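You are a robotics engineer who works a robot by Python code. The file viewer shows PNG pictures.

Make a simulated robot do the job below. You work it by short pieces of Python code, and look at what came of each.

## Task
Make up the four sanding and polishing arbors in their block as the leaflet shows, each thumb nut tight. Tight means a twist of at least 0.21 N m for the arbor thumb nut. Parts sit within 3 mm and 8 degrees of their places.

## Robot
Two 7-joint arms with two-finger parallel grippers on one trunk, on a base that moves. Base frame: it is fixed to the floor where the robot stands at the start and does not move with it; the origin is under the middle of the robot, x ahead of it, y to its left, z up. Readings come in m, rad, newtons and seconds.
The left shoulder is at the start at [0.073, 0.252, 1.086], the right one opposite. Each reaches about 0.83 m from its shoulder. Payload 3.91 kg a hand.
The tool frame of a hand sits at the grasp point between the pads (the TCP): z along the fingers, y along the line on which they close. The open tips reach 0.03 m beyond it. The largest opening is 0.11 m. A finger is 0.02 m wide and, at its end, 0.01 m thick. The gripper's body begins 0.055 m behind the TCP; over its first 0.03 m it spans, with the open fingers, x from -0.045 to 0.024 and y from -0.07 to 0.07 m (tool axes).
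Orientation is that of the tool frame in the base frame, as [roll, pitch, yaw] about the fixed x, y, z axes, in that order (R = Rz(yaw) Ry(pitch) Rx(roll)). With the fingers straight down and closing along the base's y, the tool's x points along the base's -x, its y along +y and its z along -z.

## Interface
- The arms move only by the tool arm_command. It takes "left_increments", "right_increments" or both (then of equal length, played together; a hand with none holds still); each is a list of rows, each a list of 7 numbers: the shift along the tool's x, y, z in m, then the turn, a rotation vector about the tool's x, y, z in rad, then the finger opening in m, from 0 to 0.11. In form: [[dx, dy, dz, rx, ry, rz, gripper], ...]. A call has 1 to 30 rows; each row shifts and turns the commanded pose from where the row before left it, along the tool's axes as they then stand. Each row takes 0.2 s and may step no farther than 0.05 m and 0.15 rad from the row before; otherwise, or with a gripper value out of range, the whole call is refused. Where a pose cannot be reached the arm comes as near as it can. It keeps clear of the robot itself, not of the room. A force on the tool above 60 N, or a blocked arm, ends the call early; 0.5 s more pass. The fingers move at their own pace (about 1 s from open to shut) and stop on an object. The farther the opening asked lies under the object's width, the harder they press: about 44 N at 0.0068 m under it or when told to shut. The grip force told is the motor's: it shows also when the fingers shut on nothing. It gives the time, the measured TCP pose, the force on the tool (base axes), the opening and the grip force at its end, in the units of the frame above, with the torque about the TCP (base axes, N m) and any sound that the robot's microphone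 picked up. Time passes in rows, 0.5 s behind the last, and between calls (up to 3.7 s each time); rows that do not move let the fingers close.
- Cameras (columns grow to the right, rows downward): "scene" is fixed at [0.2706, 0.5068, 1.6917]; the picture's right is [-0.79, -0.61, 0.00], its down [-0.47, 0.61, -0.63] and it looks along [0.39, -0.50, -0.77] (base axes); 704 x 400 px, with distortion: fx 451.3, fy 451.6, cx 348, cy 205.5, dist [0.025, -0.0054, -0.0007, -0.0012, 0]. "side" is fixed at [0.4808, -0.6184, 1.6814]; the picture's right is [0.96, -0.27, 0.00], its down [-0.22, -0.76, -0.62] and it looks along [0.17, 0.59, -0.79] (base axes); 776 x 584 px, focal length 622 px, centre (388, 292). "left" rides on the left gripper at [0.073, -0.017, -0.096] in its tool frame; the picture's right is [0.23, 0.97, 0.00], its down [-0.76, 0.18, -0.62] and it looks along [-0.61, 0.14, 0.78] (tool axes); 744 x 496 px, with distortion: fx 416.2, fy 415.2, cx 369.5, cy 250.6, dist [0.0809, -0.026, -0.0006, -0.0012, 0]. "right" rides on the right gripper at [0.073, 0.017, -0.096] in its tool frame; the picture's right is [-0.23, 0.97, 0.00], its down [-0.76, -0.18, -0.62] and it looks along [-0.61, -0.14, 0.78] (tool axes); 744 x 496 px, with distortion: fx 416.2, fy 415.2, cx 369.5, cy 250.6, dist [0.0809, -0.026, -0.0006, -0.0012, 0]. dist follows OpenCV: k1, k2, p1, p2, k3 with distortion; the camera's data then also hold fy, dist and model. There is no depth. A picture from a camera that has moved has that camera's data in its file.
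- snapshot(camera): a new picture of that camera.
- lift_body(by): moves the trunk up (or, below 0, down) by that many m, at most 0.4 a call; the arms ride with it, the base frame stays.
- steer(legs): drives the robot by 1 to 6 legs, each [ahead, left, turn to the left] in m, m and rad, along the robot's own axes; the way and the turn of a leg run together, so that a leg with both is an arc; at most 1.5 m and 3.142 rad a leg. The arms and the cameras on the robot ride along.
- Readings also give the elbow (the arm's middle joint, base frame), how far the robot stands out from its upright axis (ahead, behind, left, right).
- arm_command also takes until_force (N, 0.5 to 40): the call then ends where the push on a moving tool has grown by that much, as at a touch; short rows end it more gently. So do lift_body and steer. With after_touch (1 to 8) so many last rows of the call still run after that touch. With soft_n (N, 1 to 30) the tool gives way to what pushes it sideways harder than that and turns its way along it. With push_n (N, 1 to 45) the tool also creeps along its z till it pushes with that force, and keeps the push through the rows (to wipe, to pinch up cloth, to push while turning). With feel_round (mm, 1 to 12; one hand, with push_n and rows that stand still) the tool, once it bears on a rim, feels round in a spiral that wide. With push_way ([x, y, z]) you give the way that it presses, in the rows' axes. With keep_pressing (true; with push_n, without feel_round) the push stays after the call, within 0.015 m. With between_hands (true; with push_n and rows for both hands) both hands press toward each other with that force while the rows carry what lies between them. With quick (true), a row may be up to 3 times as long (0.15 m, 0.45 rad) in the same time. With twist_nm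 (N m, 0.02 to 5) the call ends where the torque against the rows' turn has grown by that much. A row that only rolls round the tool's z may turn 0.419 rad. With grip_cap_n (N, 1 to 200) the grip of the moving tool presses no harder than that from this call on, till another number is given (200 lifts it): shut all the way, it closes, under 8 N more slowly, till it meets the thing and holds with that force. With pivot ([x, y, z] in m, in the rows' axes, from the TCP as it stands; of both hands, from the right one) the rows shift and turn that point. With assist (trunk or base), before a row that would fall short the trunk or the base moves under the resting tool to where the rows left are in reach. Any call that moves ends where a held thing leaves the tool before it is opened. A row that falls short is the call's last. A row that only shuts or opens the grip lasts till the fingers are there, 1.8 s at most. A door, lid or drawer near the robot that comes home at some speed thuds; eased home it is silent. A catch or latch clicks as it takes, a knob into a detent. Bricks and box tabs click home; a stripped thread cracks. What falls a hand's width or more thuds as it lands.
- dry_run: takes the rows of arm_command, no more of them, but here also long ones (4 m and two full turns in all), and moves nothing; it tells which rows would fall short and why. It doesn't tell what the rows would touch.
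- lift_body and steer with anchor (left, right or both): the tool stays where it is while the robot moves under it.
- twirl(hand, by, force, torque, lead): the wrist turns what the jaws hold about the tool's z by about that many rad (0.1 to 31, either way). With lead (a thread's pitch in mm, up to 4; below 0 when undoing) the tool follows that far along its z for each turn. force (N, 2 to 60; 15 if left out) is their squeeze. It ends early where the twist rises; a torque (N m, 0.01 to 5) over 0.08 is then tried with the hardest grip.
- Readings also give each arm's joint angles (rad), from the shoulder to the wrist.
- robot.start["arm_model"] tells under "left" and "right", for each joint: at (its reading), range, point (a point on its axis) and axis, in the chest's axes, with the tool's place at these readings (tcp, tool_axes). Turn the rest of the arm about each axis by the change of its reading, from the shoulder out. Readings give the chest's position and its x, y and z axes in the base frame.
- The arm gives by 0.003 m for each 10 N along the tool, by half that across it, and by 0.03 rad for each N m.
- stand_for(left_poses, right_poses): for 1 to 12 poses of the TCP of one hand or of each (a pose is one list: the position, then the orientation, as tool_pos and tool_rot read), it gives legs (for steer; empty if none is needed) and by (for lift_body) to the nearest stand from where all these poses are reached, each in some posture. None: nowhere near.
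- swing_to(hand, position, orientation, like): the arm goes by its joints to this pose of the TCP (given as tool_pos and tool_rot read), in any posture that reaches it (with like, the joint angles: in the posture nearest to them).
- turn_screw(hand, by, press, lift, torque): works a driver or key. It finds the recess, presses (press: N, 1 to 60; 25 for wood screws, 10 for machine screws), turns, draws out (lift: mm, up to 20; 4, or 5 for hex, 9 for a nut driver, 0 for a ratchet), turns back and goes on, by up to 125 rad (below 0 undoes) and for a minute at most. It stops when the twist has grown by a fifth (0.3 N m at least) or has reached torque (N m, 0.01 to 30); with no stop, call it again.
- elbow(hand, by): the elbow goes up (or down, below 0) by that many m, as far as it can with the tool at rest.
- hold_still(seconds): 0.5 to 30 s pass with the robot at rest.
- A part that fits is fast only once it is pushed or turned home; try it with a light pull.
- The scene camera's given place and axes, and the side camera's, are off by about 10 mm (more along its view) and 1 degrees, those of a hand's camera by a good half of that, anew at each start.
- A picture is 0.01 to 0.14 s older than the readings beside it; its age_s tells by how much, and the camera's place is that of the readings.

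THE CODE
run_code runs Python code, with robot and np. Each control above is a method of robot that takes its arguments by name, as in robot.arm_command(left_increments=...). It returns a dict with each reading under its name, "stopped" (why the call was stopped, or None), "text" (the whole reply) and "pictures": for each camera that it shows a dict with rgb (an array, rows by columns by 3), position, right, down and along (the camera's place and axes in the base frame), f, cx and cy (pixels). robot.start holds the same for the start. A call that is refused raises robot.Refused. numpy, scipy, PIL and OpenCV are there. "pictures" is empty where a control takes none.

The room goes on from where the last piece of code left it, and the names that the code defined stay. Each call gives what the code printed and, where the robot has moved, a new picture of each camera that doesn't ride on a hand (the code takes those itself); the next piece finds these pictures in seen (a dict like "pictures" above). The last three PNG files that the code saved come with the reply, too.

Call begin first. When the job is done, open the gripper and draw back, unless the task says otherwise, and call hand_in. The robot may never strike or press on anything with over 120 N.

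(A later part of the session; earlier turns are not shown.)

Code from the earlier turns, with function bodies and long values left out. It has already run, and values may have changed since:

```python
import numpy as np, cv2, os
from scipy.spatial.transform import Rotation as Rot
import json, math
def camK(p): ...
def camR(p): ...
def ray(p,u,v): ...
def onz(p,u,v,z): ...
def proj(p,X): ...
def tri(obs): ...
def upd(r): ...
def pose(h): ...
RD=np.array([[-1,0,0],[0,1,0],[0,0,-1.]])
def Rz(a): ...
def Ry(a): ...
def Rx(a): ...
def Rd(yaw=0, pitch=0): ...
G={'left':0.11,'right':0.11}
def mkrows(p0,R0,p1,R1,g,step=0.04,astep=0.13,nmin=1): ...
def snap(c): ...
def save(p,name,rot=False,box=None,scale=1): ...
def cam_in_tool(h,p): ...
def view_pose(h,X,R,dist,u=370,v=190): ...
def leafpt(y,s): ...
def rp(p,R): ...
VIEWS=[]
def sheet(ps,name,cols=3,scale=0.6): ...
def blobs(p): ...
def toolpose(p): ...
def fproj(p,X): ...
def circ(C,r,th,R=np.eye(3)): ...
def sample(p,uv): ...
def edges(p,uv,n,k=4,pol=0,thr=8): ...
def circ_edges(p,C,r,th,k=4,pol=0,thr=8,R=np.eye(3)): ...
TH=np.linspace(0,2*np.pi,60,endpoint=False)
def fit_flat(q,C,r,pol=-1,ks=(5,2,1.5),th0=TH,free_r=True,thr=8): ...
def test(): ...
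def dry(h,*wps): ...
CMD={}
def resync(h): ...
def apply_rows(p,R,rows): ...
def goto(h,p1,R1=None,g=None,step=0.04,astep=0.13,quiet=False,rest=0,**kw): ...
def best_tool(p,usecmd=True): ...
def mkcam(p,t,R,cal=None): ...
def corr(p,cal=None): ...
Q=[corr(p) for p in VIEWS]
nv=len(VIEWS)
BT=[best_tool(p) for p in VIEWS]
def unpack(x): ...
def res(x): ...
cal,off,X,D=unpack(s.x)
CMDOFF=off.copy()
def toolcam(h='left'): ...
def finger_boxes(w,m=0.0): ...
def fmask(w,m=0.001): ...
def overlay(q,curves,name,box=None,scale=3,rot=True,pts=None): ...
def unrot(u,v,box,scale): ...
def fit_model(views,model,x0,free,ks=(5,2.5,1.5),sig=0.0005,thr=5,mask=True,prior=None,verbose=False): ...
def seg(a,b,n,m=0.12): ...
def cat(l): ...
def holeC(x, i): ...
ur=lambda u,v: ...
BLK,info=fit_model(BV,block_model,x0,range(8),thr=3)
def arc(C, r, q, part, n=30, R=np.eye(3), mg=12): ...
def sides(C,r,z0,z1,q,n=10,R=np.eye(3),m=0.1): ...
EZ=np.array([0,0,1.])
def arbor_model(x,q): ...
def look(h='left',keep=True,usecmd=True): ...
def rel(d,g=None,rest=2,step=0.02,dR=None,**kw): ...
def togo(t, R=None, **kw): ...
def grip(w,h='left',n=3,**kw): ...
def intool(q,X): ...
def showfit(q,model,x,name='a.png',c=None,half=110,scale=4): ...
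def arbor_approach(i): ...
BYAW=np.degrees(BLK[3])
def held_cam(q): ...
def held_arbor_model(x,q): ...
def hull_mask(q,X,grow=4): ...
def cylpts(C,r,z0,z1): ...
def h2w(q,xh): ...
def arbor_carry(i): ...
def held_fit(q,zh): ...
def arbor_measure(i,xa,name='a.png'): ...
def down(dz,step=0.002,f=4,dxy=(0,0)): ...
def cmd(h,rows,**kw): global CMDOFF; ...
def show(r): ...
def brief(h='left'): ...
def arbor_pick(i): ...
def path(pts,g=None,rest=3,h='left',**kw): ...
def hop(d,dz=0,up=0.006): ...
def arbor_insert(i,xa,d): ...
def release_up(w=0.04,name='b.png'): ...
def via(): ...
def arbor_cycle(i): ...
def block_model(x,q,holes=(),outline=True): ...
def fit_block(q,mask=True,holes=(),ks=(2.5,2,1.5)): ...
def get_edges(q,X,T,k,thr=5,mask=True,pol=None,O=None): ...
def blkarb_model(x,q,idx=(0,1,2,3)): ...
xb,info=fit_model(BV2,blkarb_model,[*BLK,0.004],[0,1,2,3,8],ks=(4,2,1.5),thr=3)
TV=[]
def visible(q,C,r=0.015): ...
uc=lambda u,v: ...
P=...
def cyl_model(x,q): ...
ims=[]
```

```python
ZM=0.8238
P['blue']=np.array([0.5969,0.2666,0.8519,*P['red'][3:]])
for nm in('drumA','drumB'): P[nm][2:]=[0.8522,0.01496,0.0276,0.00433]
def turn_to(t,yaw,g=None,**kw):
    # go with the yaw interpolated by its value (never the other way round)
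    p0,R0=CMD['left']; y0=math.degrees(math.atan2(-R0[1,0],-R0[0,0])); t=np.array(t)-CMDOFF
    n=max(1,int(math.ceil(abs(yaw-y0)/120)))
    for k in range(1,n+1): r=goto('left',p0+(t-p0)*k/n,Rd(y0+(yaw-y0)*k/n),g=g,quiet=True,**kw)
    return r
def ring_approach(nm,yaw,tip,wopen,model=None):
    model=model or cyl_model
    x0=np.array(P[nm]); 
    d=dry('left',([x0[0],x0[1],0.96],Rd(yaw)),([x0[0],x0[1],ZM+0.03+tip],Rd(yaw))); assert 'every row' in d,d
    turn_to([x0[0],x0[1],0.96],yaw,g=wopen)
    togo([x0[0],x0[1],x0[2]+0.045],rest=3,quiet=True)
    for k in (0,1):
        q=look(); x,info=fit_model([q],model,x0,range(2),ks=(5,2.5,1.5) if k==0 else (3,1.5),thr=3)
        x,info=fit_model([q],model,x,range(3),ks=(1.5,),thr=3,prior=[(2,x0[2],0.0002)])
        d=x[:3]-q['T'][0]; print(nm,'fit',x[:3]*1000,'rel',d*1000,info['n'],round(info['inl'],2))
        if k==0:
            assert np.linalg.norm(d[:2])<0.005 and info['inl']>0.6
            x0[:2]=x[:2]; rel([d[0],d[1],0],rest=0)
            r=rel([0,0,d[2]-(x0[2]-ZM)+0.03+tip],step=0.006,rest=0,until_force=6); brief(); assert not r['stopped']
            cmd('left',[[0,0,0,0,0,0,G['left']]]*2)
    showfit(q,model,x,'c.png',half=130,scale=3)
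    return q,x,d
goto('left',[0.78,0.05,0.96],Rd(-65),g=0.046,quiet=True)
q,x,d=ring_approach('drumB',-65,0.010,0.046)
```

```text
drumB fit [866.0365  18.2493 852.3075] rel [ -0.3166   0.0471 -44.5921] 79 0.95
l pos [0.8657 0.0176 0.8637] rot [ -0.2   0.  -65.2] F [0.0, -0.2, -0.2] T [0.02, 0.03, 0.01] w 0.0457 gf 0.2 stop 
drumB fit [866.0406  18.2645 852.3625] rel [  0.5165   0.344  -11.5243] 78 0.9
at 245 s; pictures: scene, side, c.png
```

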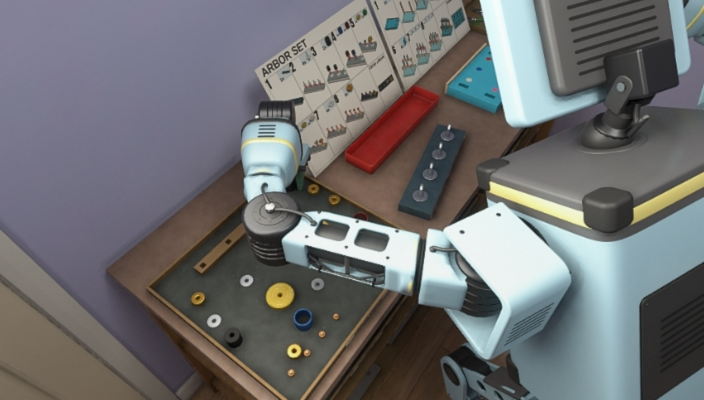

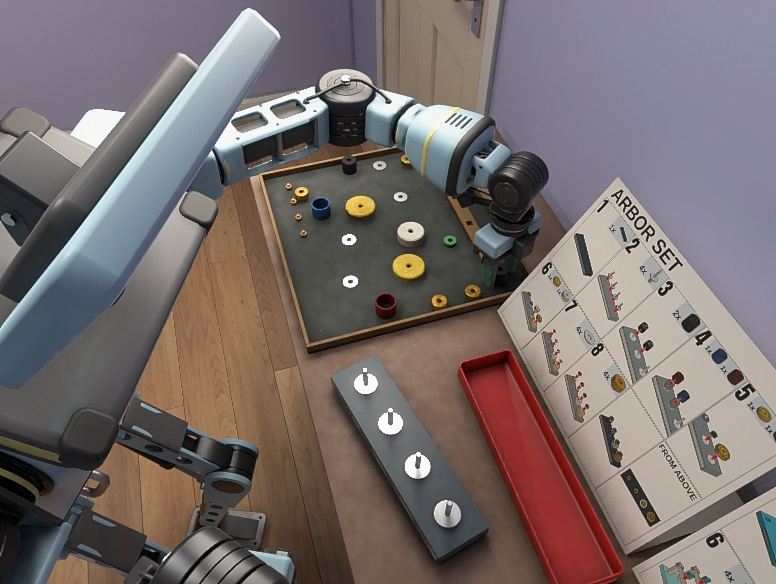

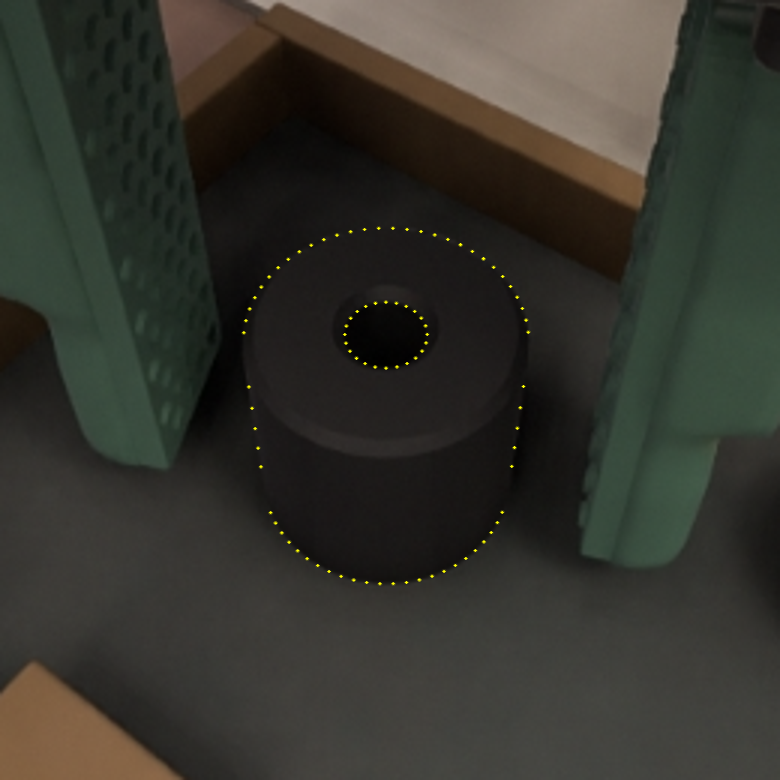

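```python
def held_ring(q,nm,x0,model=None,name='c.png'):
    model=model or cyl_model; hq=held_cam(q)
    x,info=fit_model([hq],model,x0,range(2),ks=(3,2,1.5),thr=3)
    print('held',nm,x[:3]*1000,info['n'],round(info['inl'],2))
    if name: showfit(hq,model,x,name,half=130,scale=3)
    return x
def ring_grip(nm,q,x,cap=15,model=None):
    t,R=q['T']; xh=np.array(x); xh[:3]=RD@R.T@(x[:3]-t); xh[1]=0.0003
    grip(2*x[3]+0.006,n=2); grip(0.0,grip_cap_n=cap,n=7); brief()
    r=rel([0,0,0.02],step=0.005,rest=1,until_force=10); brief(); assert not r['stopped']
    xh=held_ring(look(),nm,xh,model)
    p,R=CMD['left']; goto('left',[p[0],p[1],0.975],quiet=True)
    return xh
ZF=BLK[2]+0.004; ZTOP=ZF+0.040
def fit_site(q,i,mask,flanges=(0,1,2,3)):
    m=lambda x,q:blkarb_model(x,q,flanges)
    return fit_model([q],m,[*BLK,0.0038],range(4),ks=(2.5,2,1.5),thr=3,mask=mask,prior=[(0,BLK[0],0.001),(1,BLK[1],0.001),(2,BLK[2],0.0002),(3,BLK[3],0.003)])
STACK={0:[],1:[],2:[],3:[]}   # (r,h) of what is on each arbor
def stack_mask(q):
    M=np.zeros((496,744),bool)
    for i in range(4):
        H=holeC(BLK,i); V=H-q['position']
        if V@q['along']/np.linalg.norm(V)<0.62: continue
        M|=hull_mask(q,cylpts(H,0.0045,0.004,0.044),3)
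        for r,z0,z1 in STACK[i]: M|=hull_mask(q,cylpts(H,r,0.004+z0,0.004+z1),3)
    return M
def ring_measure(i,xh,name='a.png',model=None):
    q=look(); A=h2w(q,xh)
    M=hull_mask(q,cylpts(A,xh[3],0.001,-xh[4]-0.001))|stack_mask(q)
    xb,ib=fit_site(q,i,M)
    Ab=h2w(q,xh[:3]-EZ*xh[4]); d=holeC(xb,i)+EZ*0.044-Ab
    print('blk d',np.round((xb[:3]-BLK[:3])*1000,2),round(np.degrees(xb[3]),2),ib['n'],round(ib['inl'],2),'| studtop-partbottom',np.round(d*1000,2))
    e,n,ok=ib['E'][0]
    X=[h2w(q,p) for p in (model or cyl_model)(xh,held_cam(q))[0]]
    overlay(q,[fproj(q,circ(holeC(xb,i)+EZ*0.044,0.004,TH))],name,box=(60,0,684,340),scale=2.2,pts=np.vstack([fproj(q,blkarb_model(xb,q)[0])[ok],fproj(q,np.array(X))]))
    return d
def ring_carry(i,xh,pre=None,gap=0.005,ztop=None):
    if pre is not None: turn_to([pre[0],pre[1],0.98],pre[2])
    turn_to([0.70,-0.05,0.985],BYAW)
    H=holeC(BLK,i)-Rz(BYAW)@np.array([xh[0],xh[1],0])
    togo([H[0],H[1],0.985],quiet=True)
    togo([H[0],H[1],(ztop or ZTOP)+gap+xh[4]-xh[2]],step=0.015,rest=3)
XH=ring_grip('drumB',q,x)
ring_carry(1,XH,pre=(0.78,0.02,-65)); d=ring_measure(1,XH)
```

```text
l pos [0.8656 0.0176 0.8639] rot [ -0.1  -0.1 -65.2] F [-0.1, -1.0, 0.1] T [0.0, 0.03, 0.02] w 0.0289 gf 12.2 stop 
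l pos [0.8665 0.0171 0.8839] rot [ -0.1  -0.1 -65.2] F [0.4, 0.0, 0.5] T [-0.02, 0.03, -0.02] w 0.0289 gf 12.0 stop 
held drumB [ -0.0827   0.395  -11.5233] 53 0.98
l pos [ 0.6019 -0.213   0.9348] rot [-0.2 -0.1 14.1] F [-0.4, 0.0, 0.8] T [0.02, -0.01, 0.01] w 0.0289 gf 12.0 stop 
blk d [ 0.71  0.16 -0.41] 14.41 173 0.91 | studtop-partbottom [ 0.36  0.5  -6.  ]
at 259 s; pictures: scene, side, c.png, a.png
```

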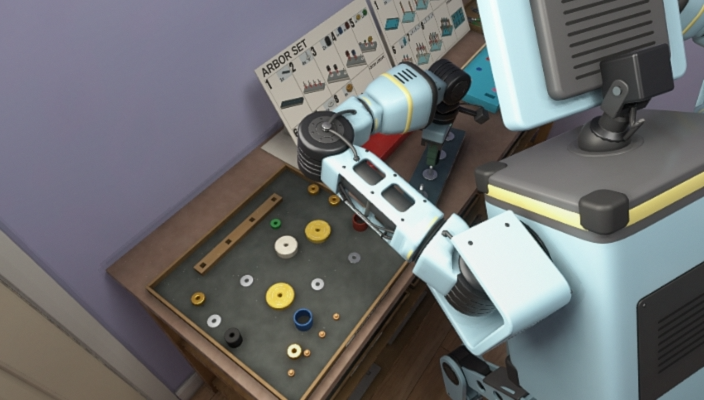

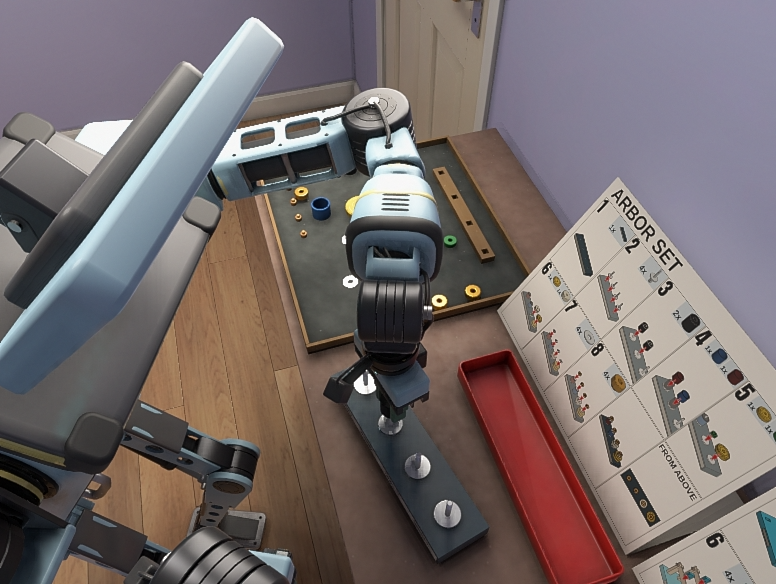

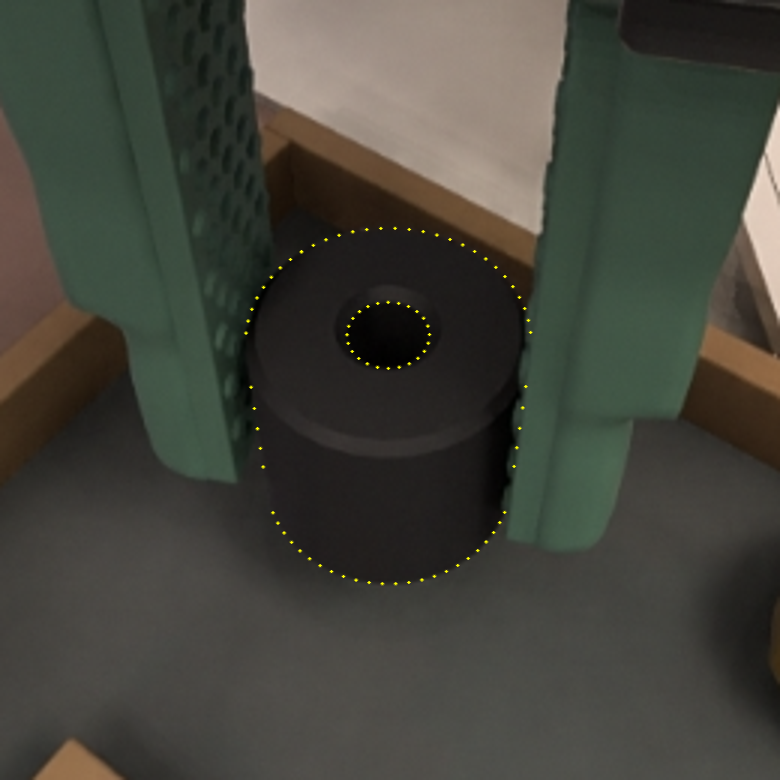

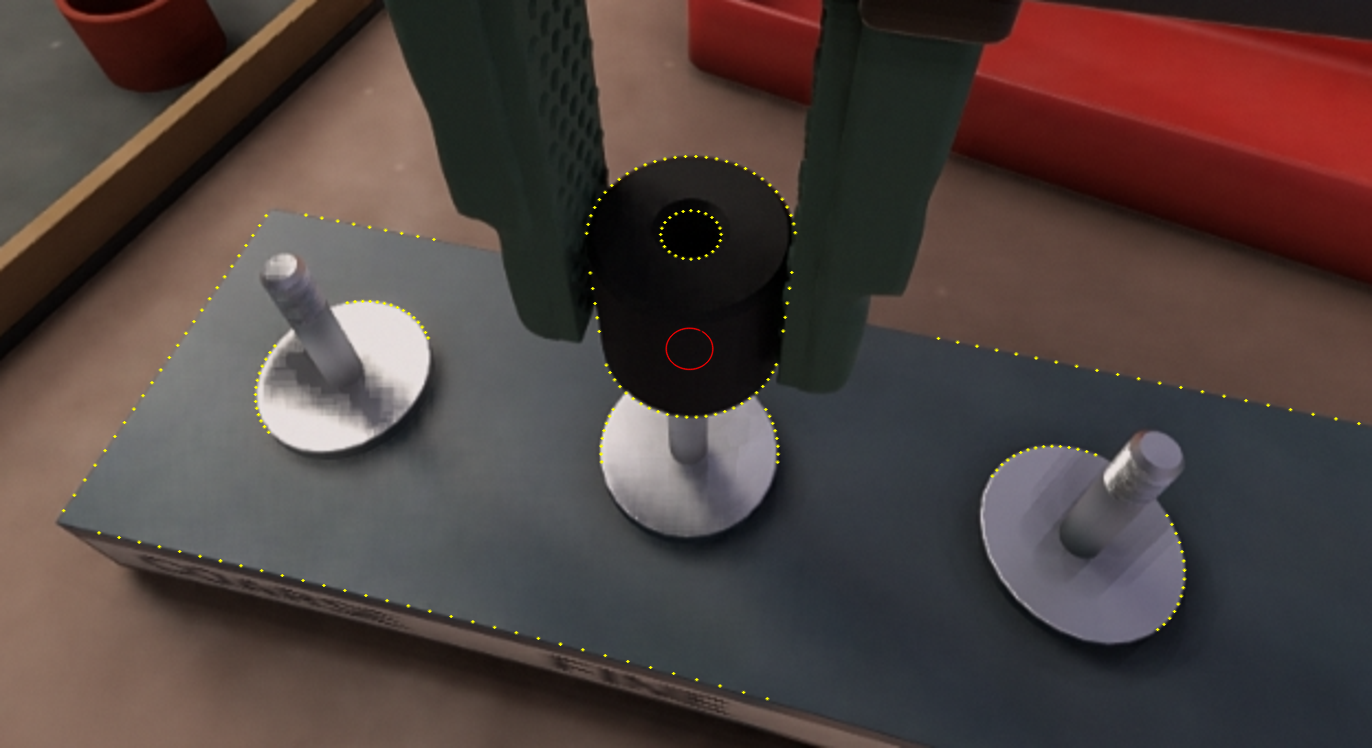

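```python
def ring_lower(i,xh,d,depth,f=4):
    # depth: expected distance of the part's bottom below the stud top when seated
    rel([d[0]*0.8,d[1]*0.8,0],rest=0)
    r=down(min(0.058,-d[2]+depth+0.005),f=f)
    d=ring_measure(i,xh); print('expected',depth*1000); return d
d=ring_lower(1,XH,d,0.039)
```

```text
l pos [ 0.6016 -0.2125  0.9286] rot [-0.1 -0.1 14.1] F [-0.5, 0.6, -0.2] T [0.0, 0.02, -0.01] w 0.0289 gf 12.1 stop stopped in row 5 (left hand): the force on the tool changed by as much as w
blk d [-0.21 -0.09 -0.18] 14.39 167 0.92 | studtop-partbottom [-0.5   0.26  0.24]
expected 39.0
at 260 s; pictures: scene, side, a.png
```

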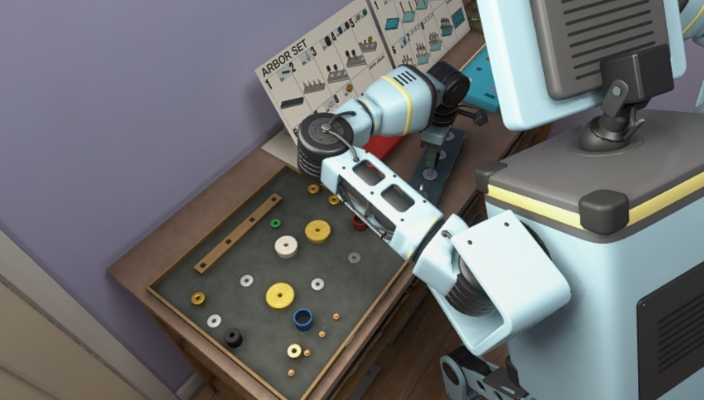

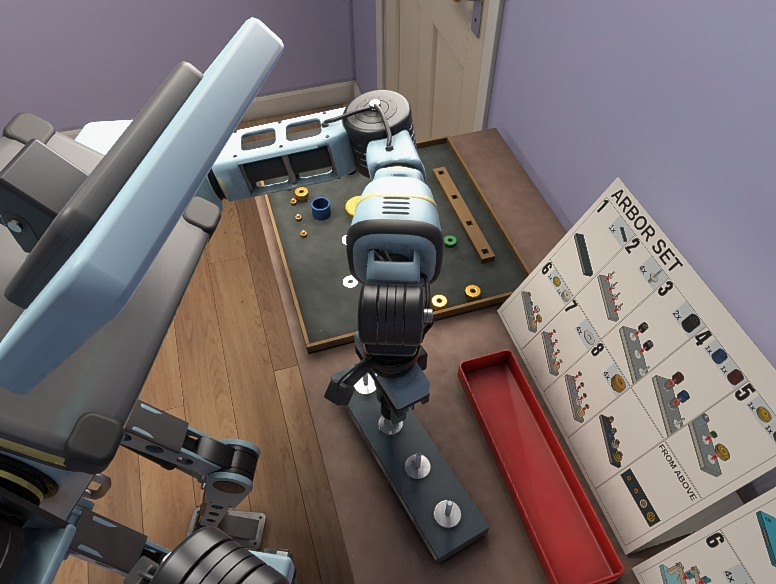

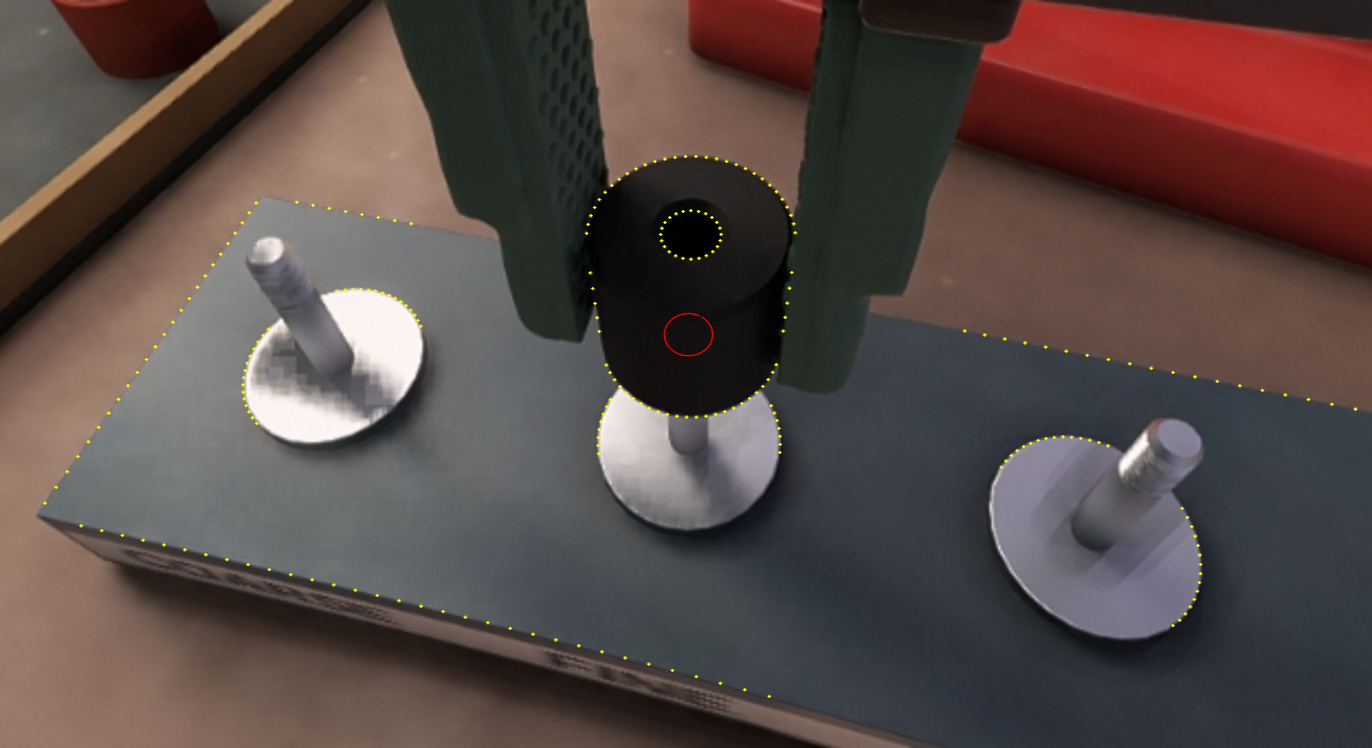

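```python
def flange_model(x,q):
    C=np.array(x[:3]); return cat([arc(C,0.0181,q,[(-160,-80),(80,160)],20),arc(C,0.0179,q,[(-70,70)],24),sides(C,0.0038,0.002,0.036,q,12)])
def ring_measure(i,xh,name='a.png',model=None,own=True):
    q=look(); A=h2w(q,xh)
    M0=hull_mask(q,cylpts(A,xh[3],0.001,-xh[4]-0.001)); M=M0|stack_mask(q)
    xb,ib=fit_site(q,i,M); H=holeC(xb,i)+EZ*0.0038; txt=''; ex=np.zeros((0,2))
    if own and not STACK[i]:
        xf,jf=fit_model([q],flange_model,H,range(2),ks=(2,1.5),thr=4,mask=M0)
        txt='own %s n%d %.2f'%(np.round((xf-H)[:2]*1000,2),jf['n'],jf['inl']); ex=fproj(q,flange_model(xf,q)[0])[jf['E'][0][2]]
        if jf['n']>25 and jf['inl']>0.8 and np.linalg.norm(xf-H)<0.001: H=xf
    Ab=h2w(q,xh[:3]-EZ*xh[4]); d=H+EZ*0.0402-Ab
    print('blk d',np.round((xb[:3]-BLK[:3])*1000,2),round(np.degrees(xb[3]),2),ib['n'],round(ib['inl'],2),txt,'| studtop-partbottom',np.round(d*1000,2))
    e,n,ok=ib['E'][0]
    X=[h2w(q,p) for p in (model or cyl_model)(xh,held_cam(q))[0]]
    overlay(q,[fproj(q,circ(H+EZ*0.04,0.004,TH))],name,box=(60,0,684,340),scale=2.2,pts=np.vstack([ex,fproj(q,blkarb_model(xb,q)[0])[ok],fproj(q,np.array(X))]))
    return d
d=ring_measure(1,XH)
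rel([d[0],d[1],0.002],rest=3); d=ring_measure(1,XH)
```

```text
blk d [-0.23 -0.09 -0.15] 14.39 167 0.93 own [-0.17  0.1 ] n43 1.00 | studtop-partbottom [-0.69  0.36  0.28]
blk d [ 0.65  0.29 -0.11] 14.4 169 0.88 own [-0.22  0.16] n42 1.00 | studtop-partbottom [ 0.79  0.11 -1.72]
at 261 s; pictures: scene, side, a.png
```

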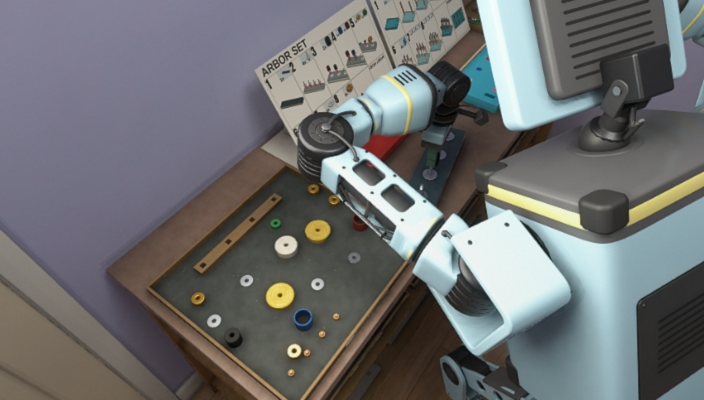

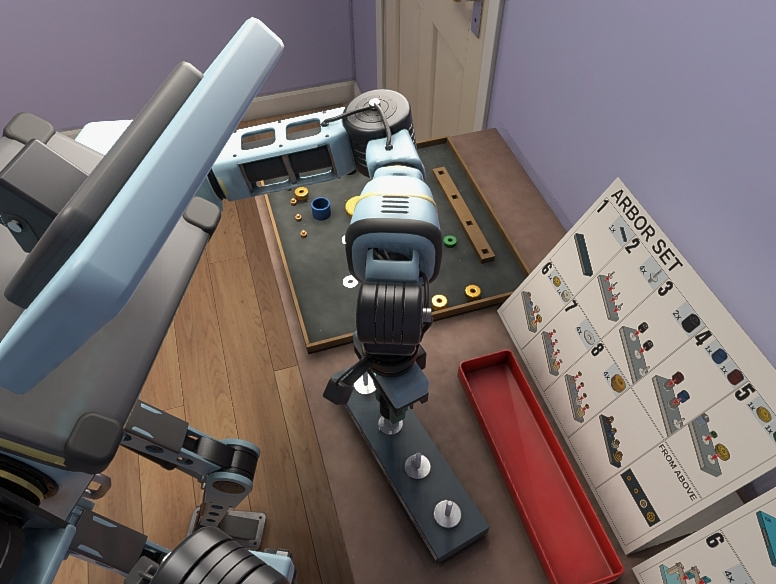

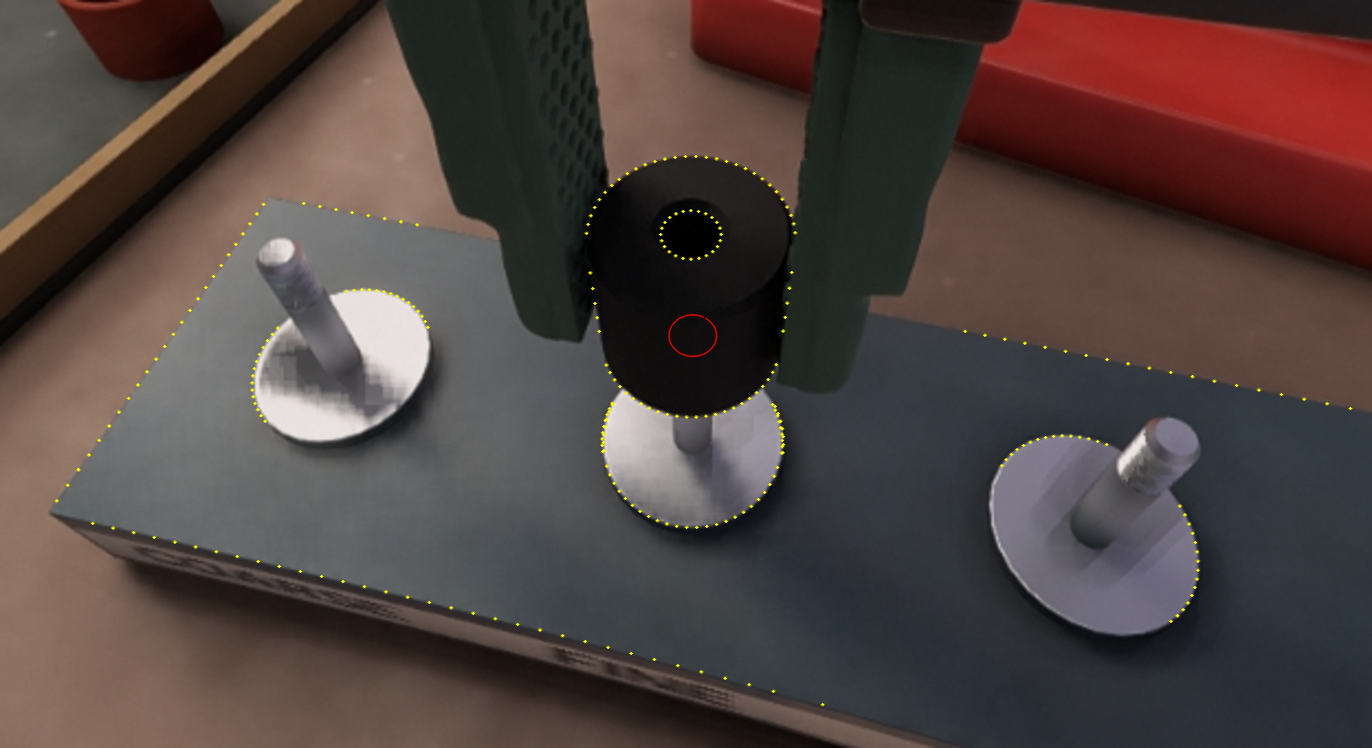

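```python
rel([d[0]*0.5,d[1]*0.5,0],rest=0)
r=down(0.008,step=0.0005,f=6); d=ring_measure(1,XH)
```

```text
l pos [ 0.6026 -0.2106  0.9223] rot [-0.1 -0.1 14.1] F [-0.9, 0.3, -0.3] T [-0.01, -0.02, 0.0] w 0.0289 gf 12.3 stop 
blk d [0.59 0.42 0.05] 14.44 160 0.94 own [-0.11  0.1 ] n40 1.00 | studtop-partbottom [-0.02 -0.08  6.43]
at 266 s; pictures: scene, side, a.png
```

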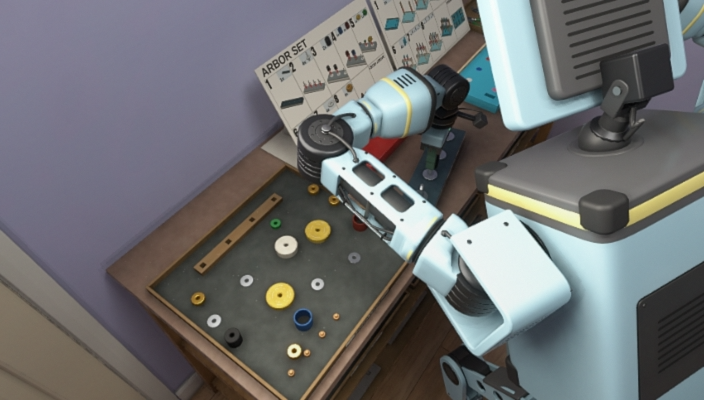

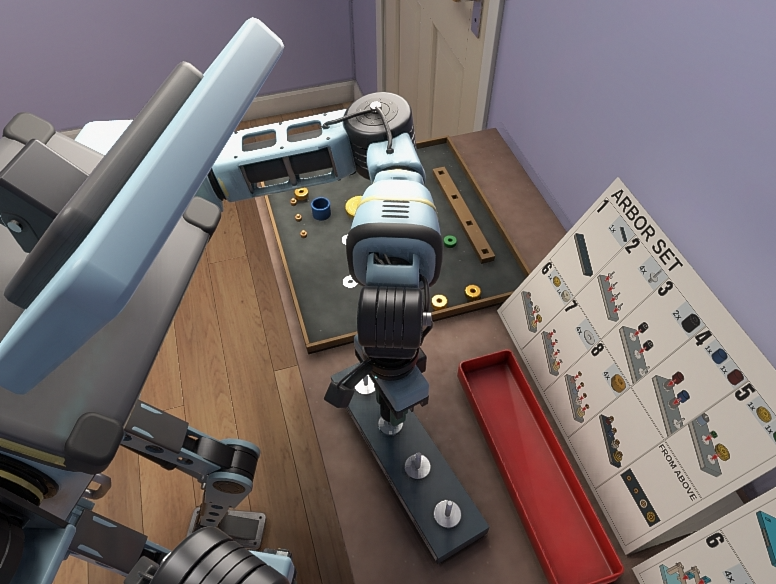

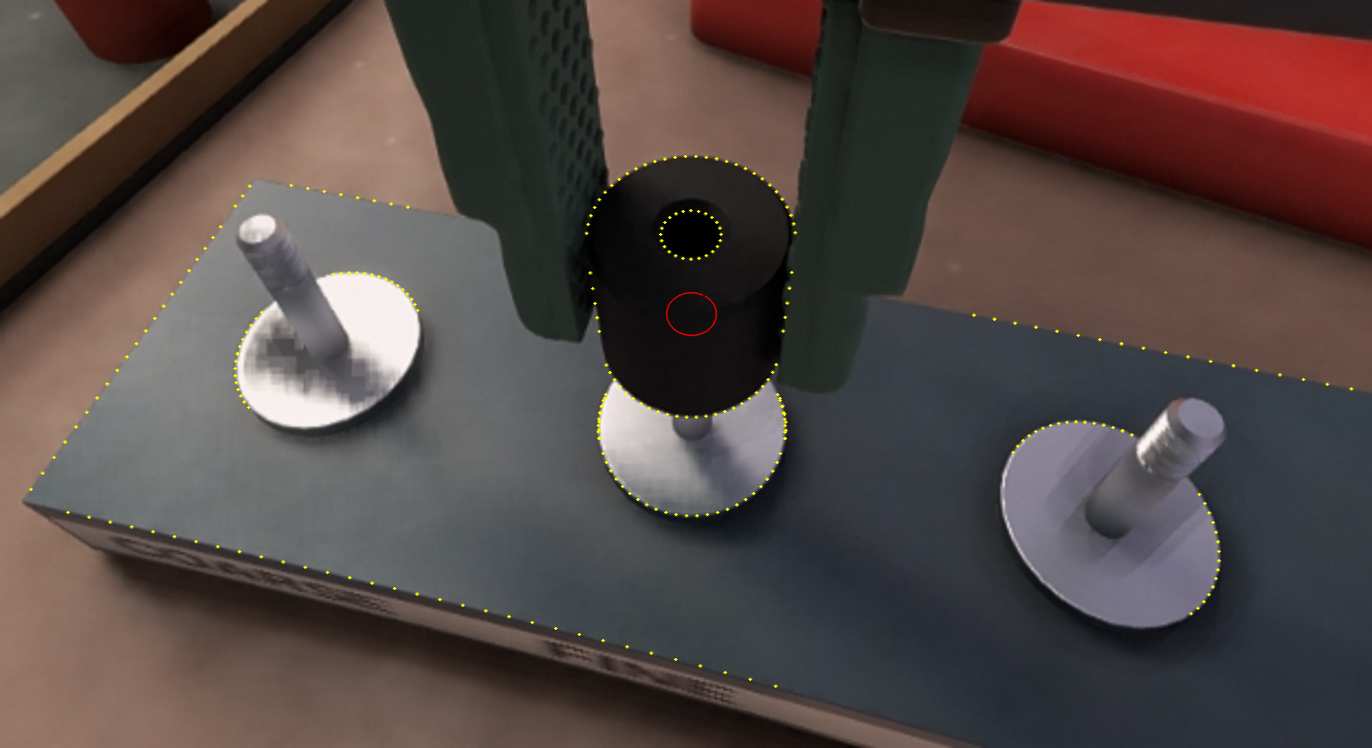

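```python
r=down(0.039,f=6); d=ring_measure(1,XH)
```

```text
l pos [ 0.6007 -0.2114  0.8903] rot [-0.2 -0.1 14.1] F [1.2, 0.5, 0.2] T [-0.02, 0.0, -0.01] w 0.0289 gf 12.3 stop stopped in row 20 (left hand): the force on the tool changed by as much as 
blk d [ 0.79  0.07 -0.31] 14.51 136 0.88 own [-0.31  0.64] n22 1.00 | studtop-partbottom [ 0.29 -0.61 38.27]
at 270 s; pictures: scene, side, a.png
```

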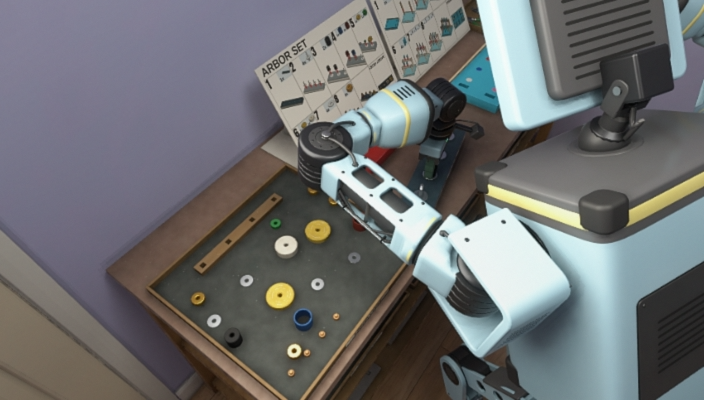

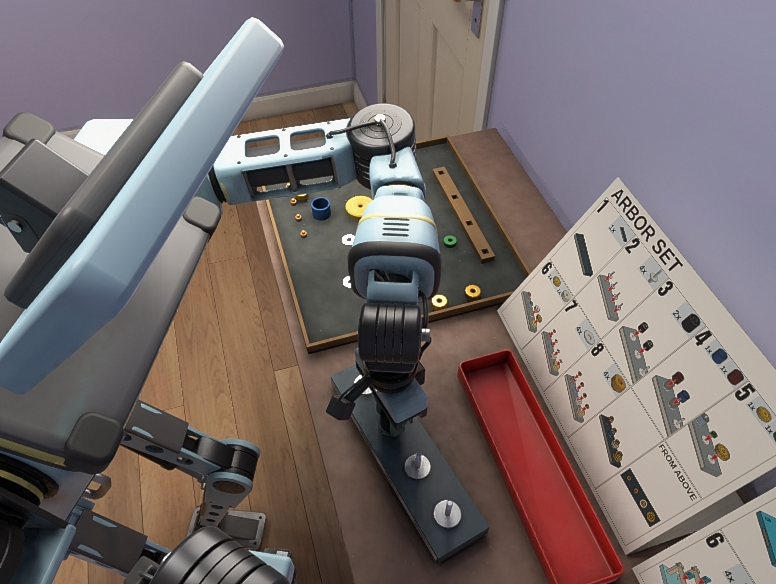

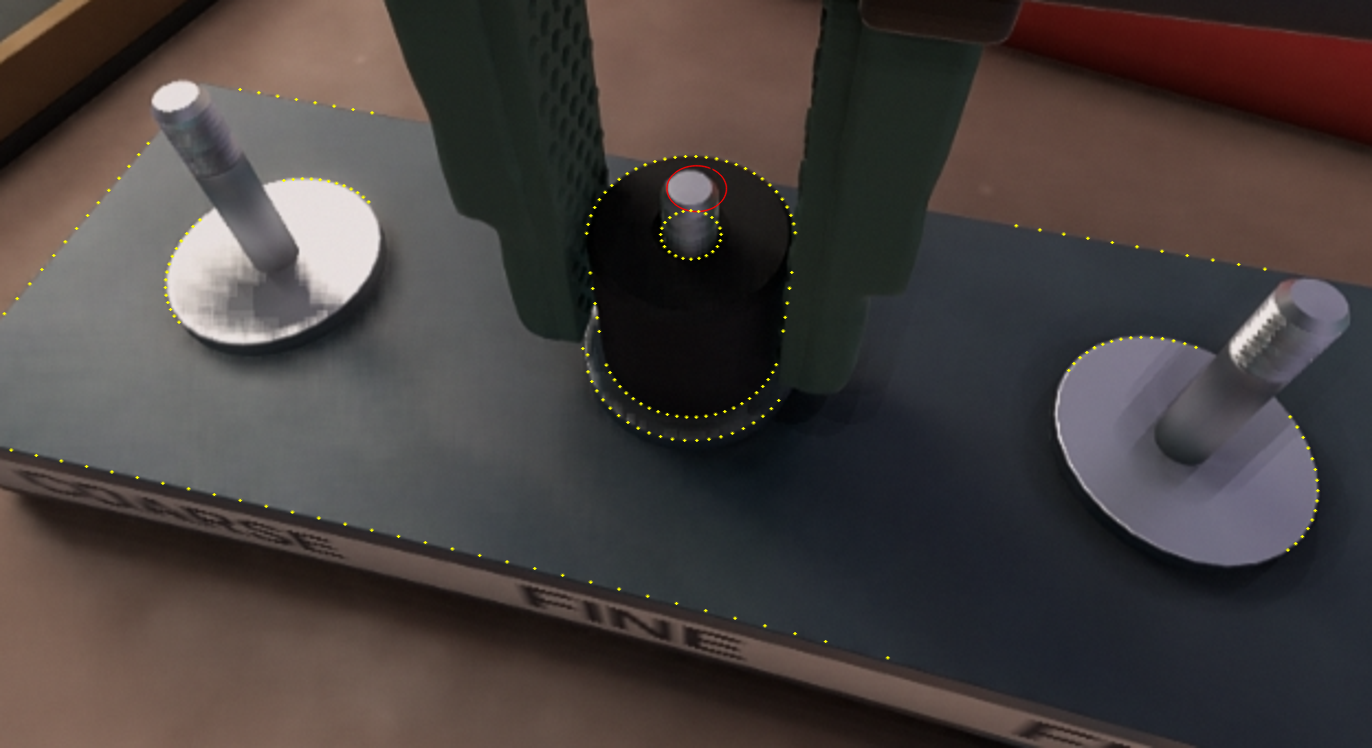

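```python
def ring_enter(i,xh,d,zent=0.0,model=None,f=6,tries=4,inn=0.005):
    # zent: value of d[2] at which the part meets what it must pass
    for k in range(tries):
        gap=zent-d[2]
        if k==0 and gap>0.003:
            rel([d[0]*0.7,d[1]*0.7,-(gap-0.0025)],rest=2); d=ring_measure(i,xh,model=model); gap=zent-d[2]
        rel([d[0]*0.5,d[1]*0.5,0],rest=0)
        r=down(max(gap,0)+inn,step=0.0006,f=f); d=ring_measure(i,xh,model=model)
        if not r['stopped'] or d[2]-zent>0.003: return d,True
        rel([d[0]*0.4,d[1]*0.4,0.002],rest=2); d=ring_measure(i,xh,model=model)
    return d,False
def ring_place(i,xh,depth,zent=0.0,f=6):
    d=ring_measure(i,xh); d,ok=ring_enter(i,xh,d,zent,f=f)
    if not ok: print('NOT ENTERED'); return d
    r=down(depth-d[2]+0.005,f=f); d=ring_measure(i,xh); print('expected',depth*1000); return d
release_up(0.046); STACK[1].append((0.015,0,0.030)); via()
goto('left',[0.68,0.25,0.98],Rd(40),quiet=True)
q,x,d=ring_approach('drumA',85,0.010,0.046)
```

```text
drumA fit [679.7222 377.0178 852.0963] rel [  0.868   -0.6803 -45.1449] 77 0.96
l pos [0.6811 0.3767 0.863 ] rot [-0.2  0.  84.7] F [0.0, 0.3, 0.9] T [0.0, 0.03, 0.0] w 0.0463 gf 0.0 stop 
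drumA fit [679.8082 377.2315 852.5586] rel [ -0.699    0.5375 -10.9278] 84 0.96
at 283 s; pictures: scene, side, b.png, c.png
```

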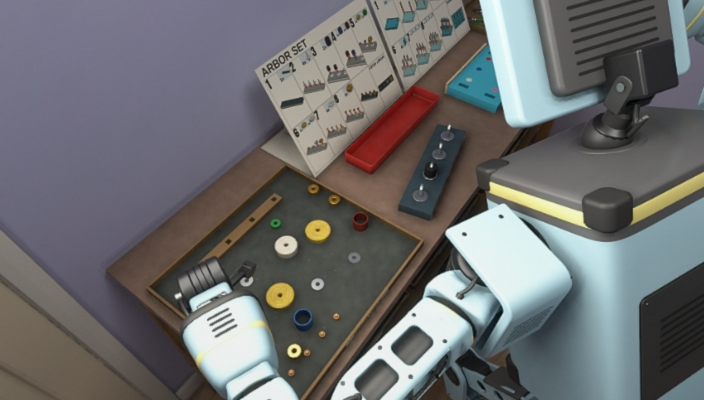

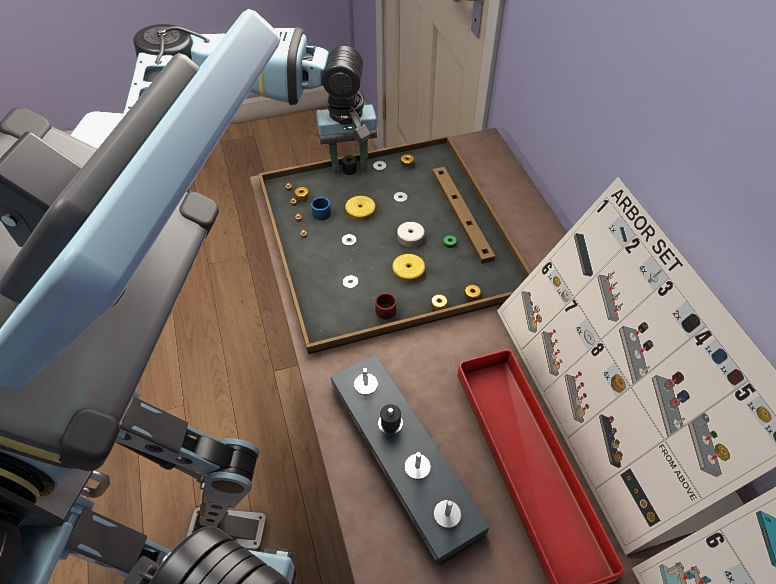

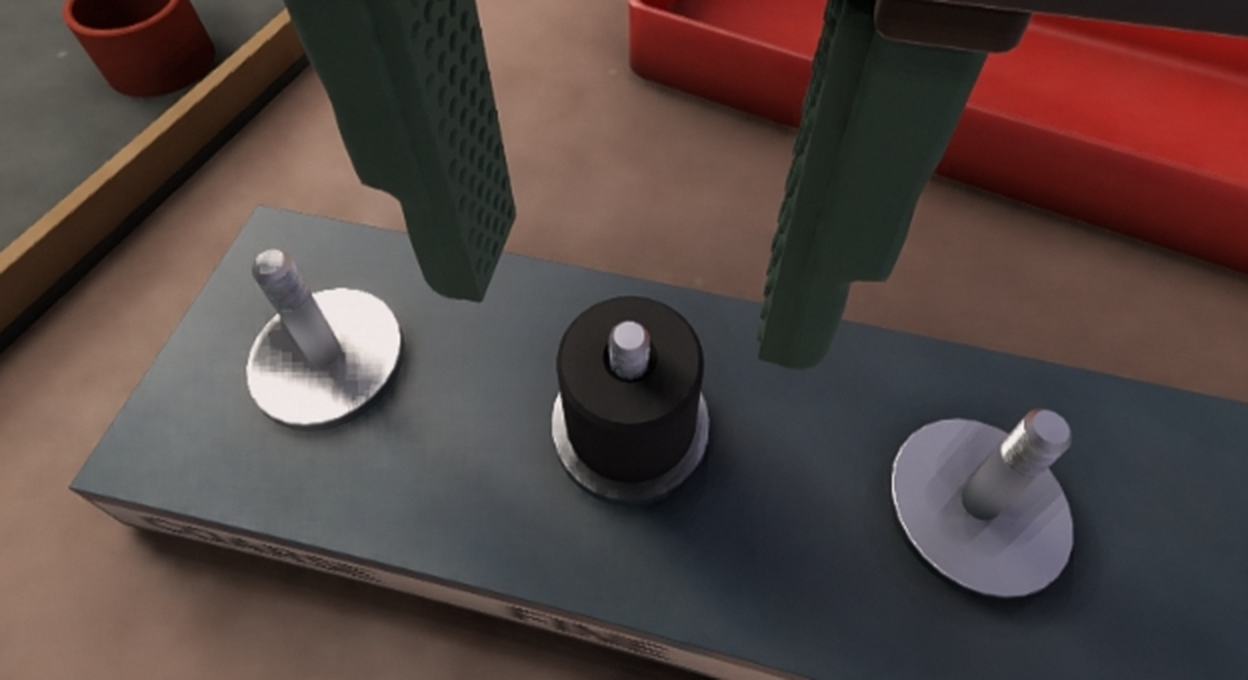

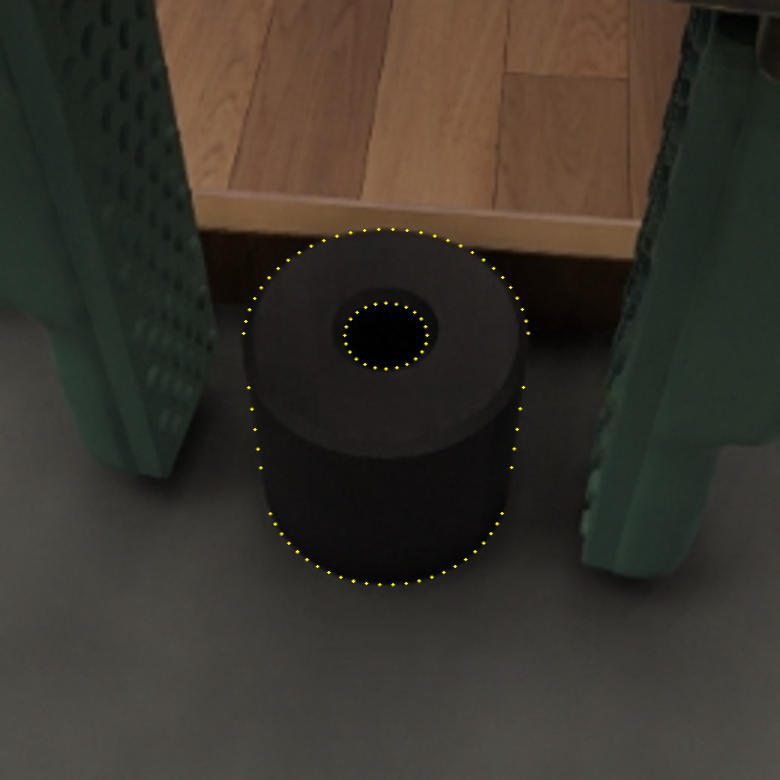

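```python
XH=ring_grip('drumA',q,x)
ring_carry(0,XH,pre=(0.68,0.22,40)); d=ring_place(0,XH,0.0385)
```

```text
l pos [0.681  0.3767 0.8629] rot [-0.3 -0.1 85.2] F [0.8, 0.1, -0.6] T [-0.02, 0.02, -0.02] w 0.029 gf 12.9 stop 
l pos [0.6798 0.3771 0.8843] rot [-0.3 -0.1 85.2] F [0.8, 1.0, -0.2] T [0.02, 0.0, 0.01] w 0.029 gf 12.8 stop 
held drumA [  0.4601   0.4085 -10.9248] 62 0.98
l pos [ 0.583  -0.1386  0.9328] rot [-0.1 -0.1 14.1] F [0.4, -0.2, -0.9] T [0.02, 0.01, -0.01] w 0.029 gf 13.5 stop 
blk d [ 0.46 -0.06  0.41] 14.33 93 0.84 own [ 0.02 -0.16] n48 0.98 | studtop-partbottom [ 0.12 -0.09 -4.72]
blk d [0.59 0.04 0.18] 14.39 92 0.84 own [ 0.05 -0.12] n46 1.00 | studtop-partbottom [ 0.17 -0.16 -2.66]
l pos [ 0.5814 -0.1389  0.9233] rot [-0.1 -0.1 14.2] F [-0.1, 0.7, -0.6] T [-0.01, 0.02, -0.01] w 0.029 gf 13.2 stop 
blk d [0.61 0.23 0.51] 14.49 84 0.86 own [ 0.07 -0.16] n40 1.00 | studtop-partbottom [0.37 0.37 5.34]
l pos [ 0.5829 -0.1395  0.8893] rot [-0.1 -0.1 14.2] F [0.8, 0.7, 0.9] T [0.01, 0.02, 0.02] w 0.029 gf 12.6 stop stopped in row 20 (left hand): the force on the tool changed by as much as 
blk d [0.43 0.11 0.01] 14.35 63 0.78 own [-0.   -0.19] n21 1.00 | studtop-partbottom [-0.25  0.61 38.85]
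expected 38.5
at 304 s; pictures: scene, side, c.png, a.png
```

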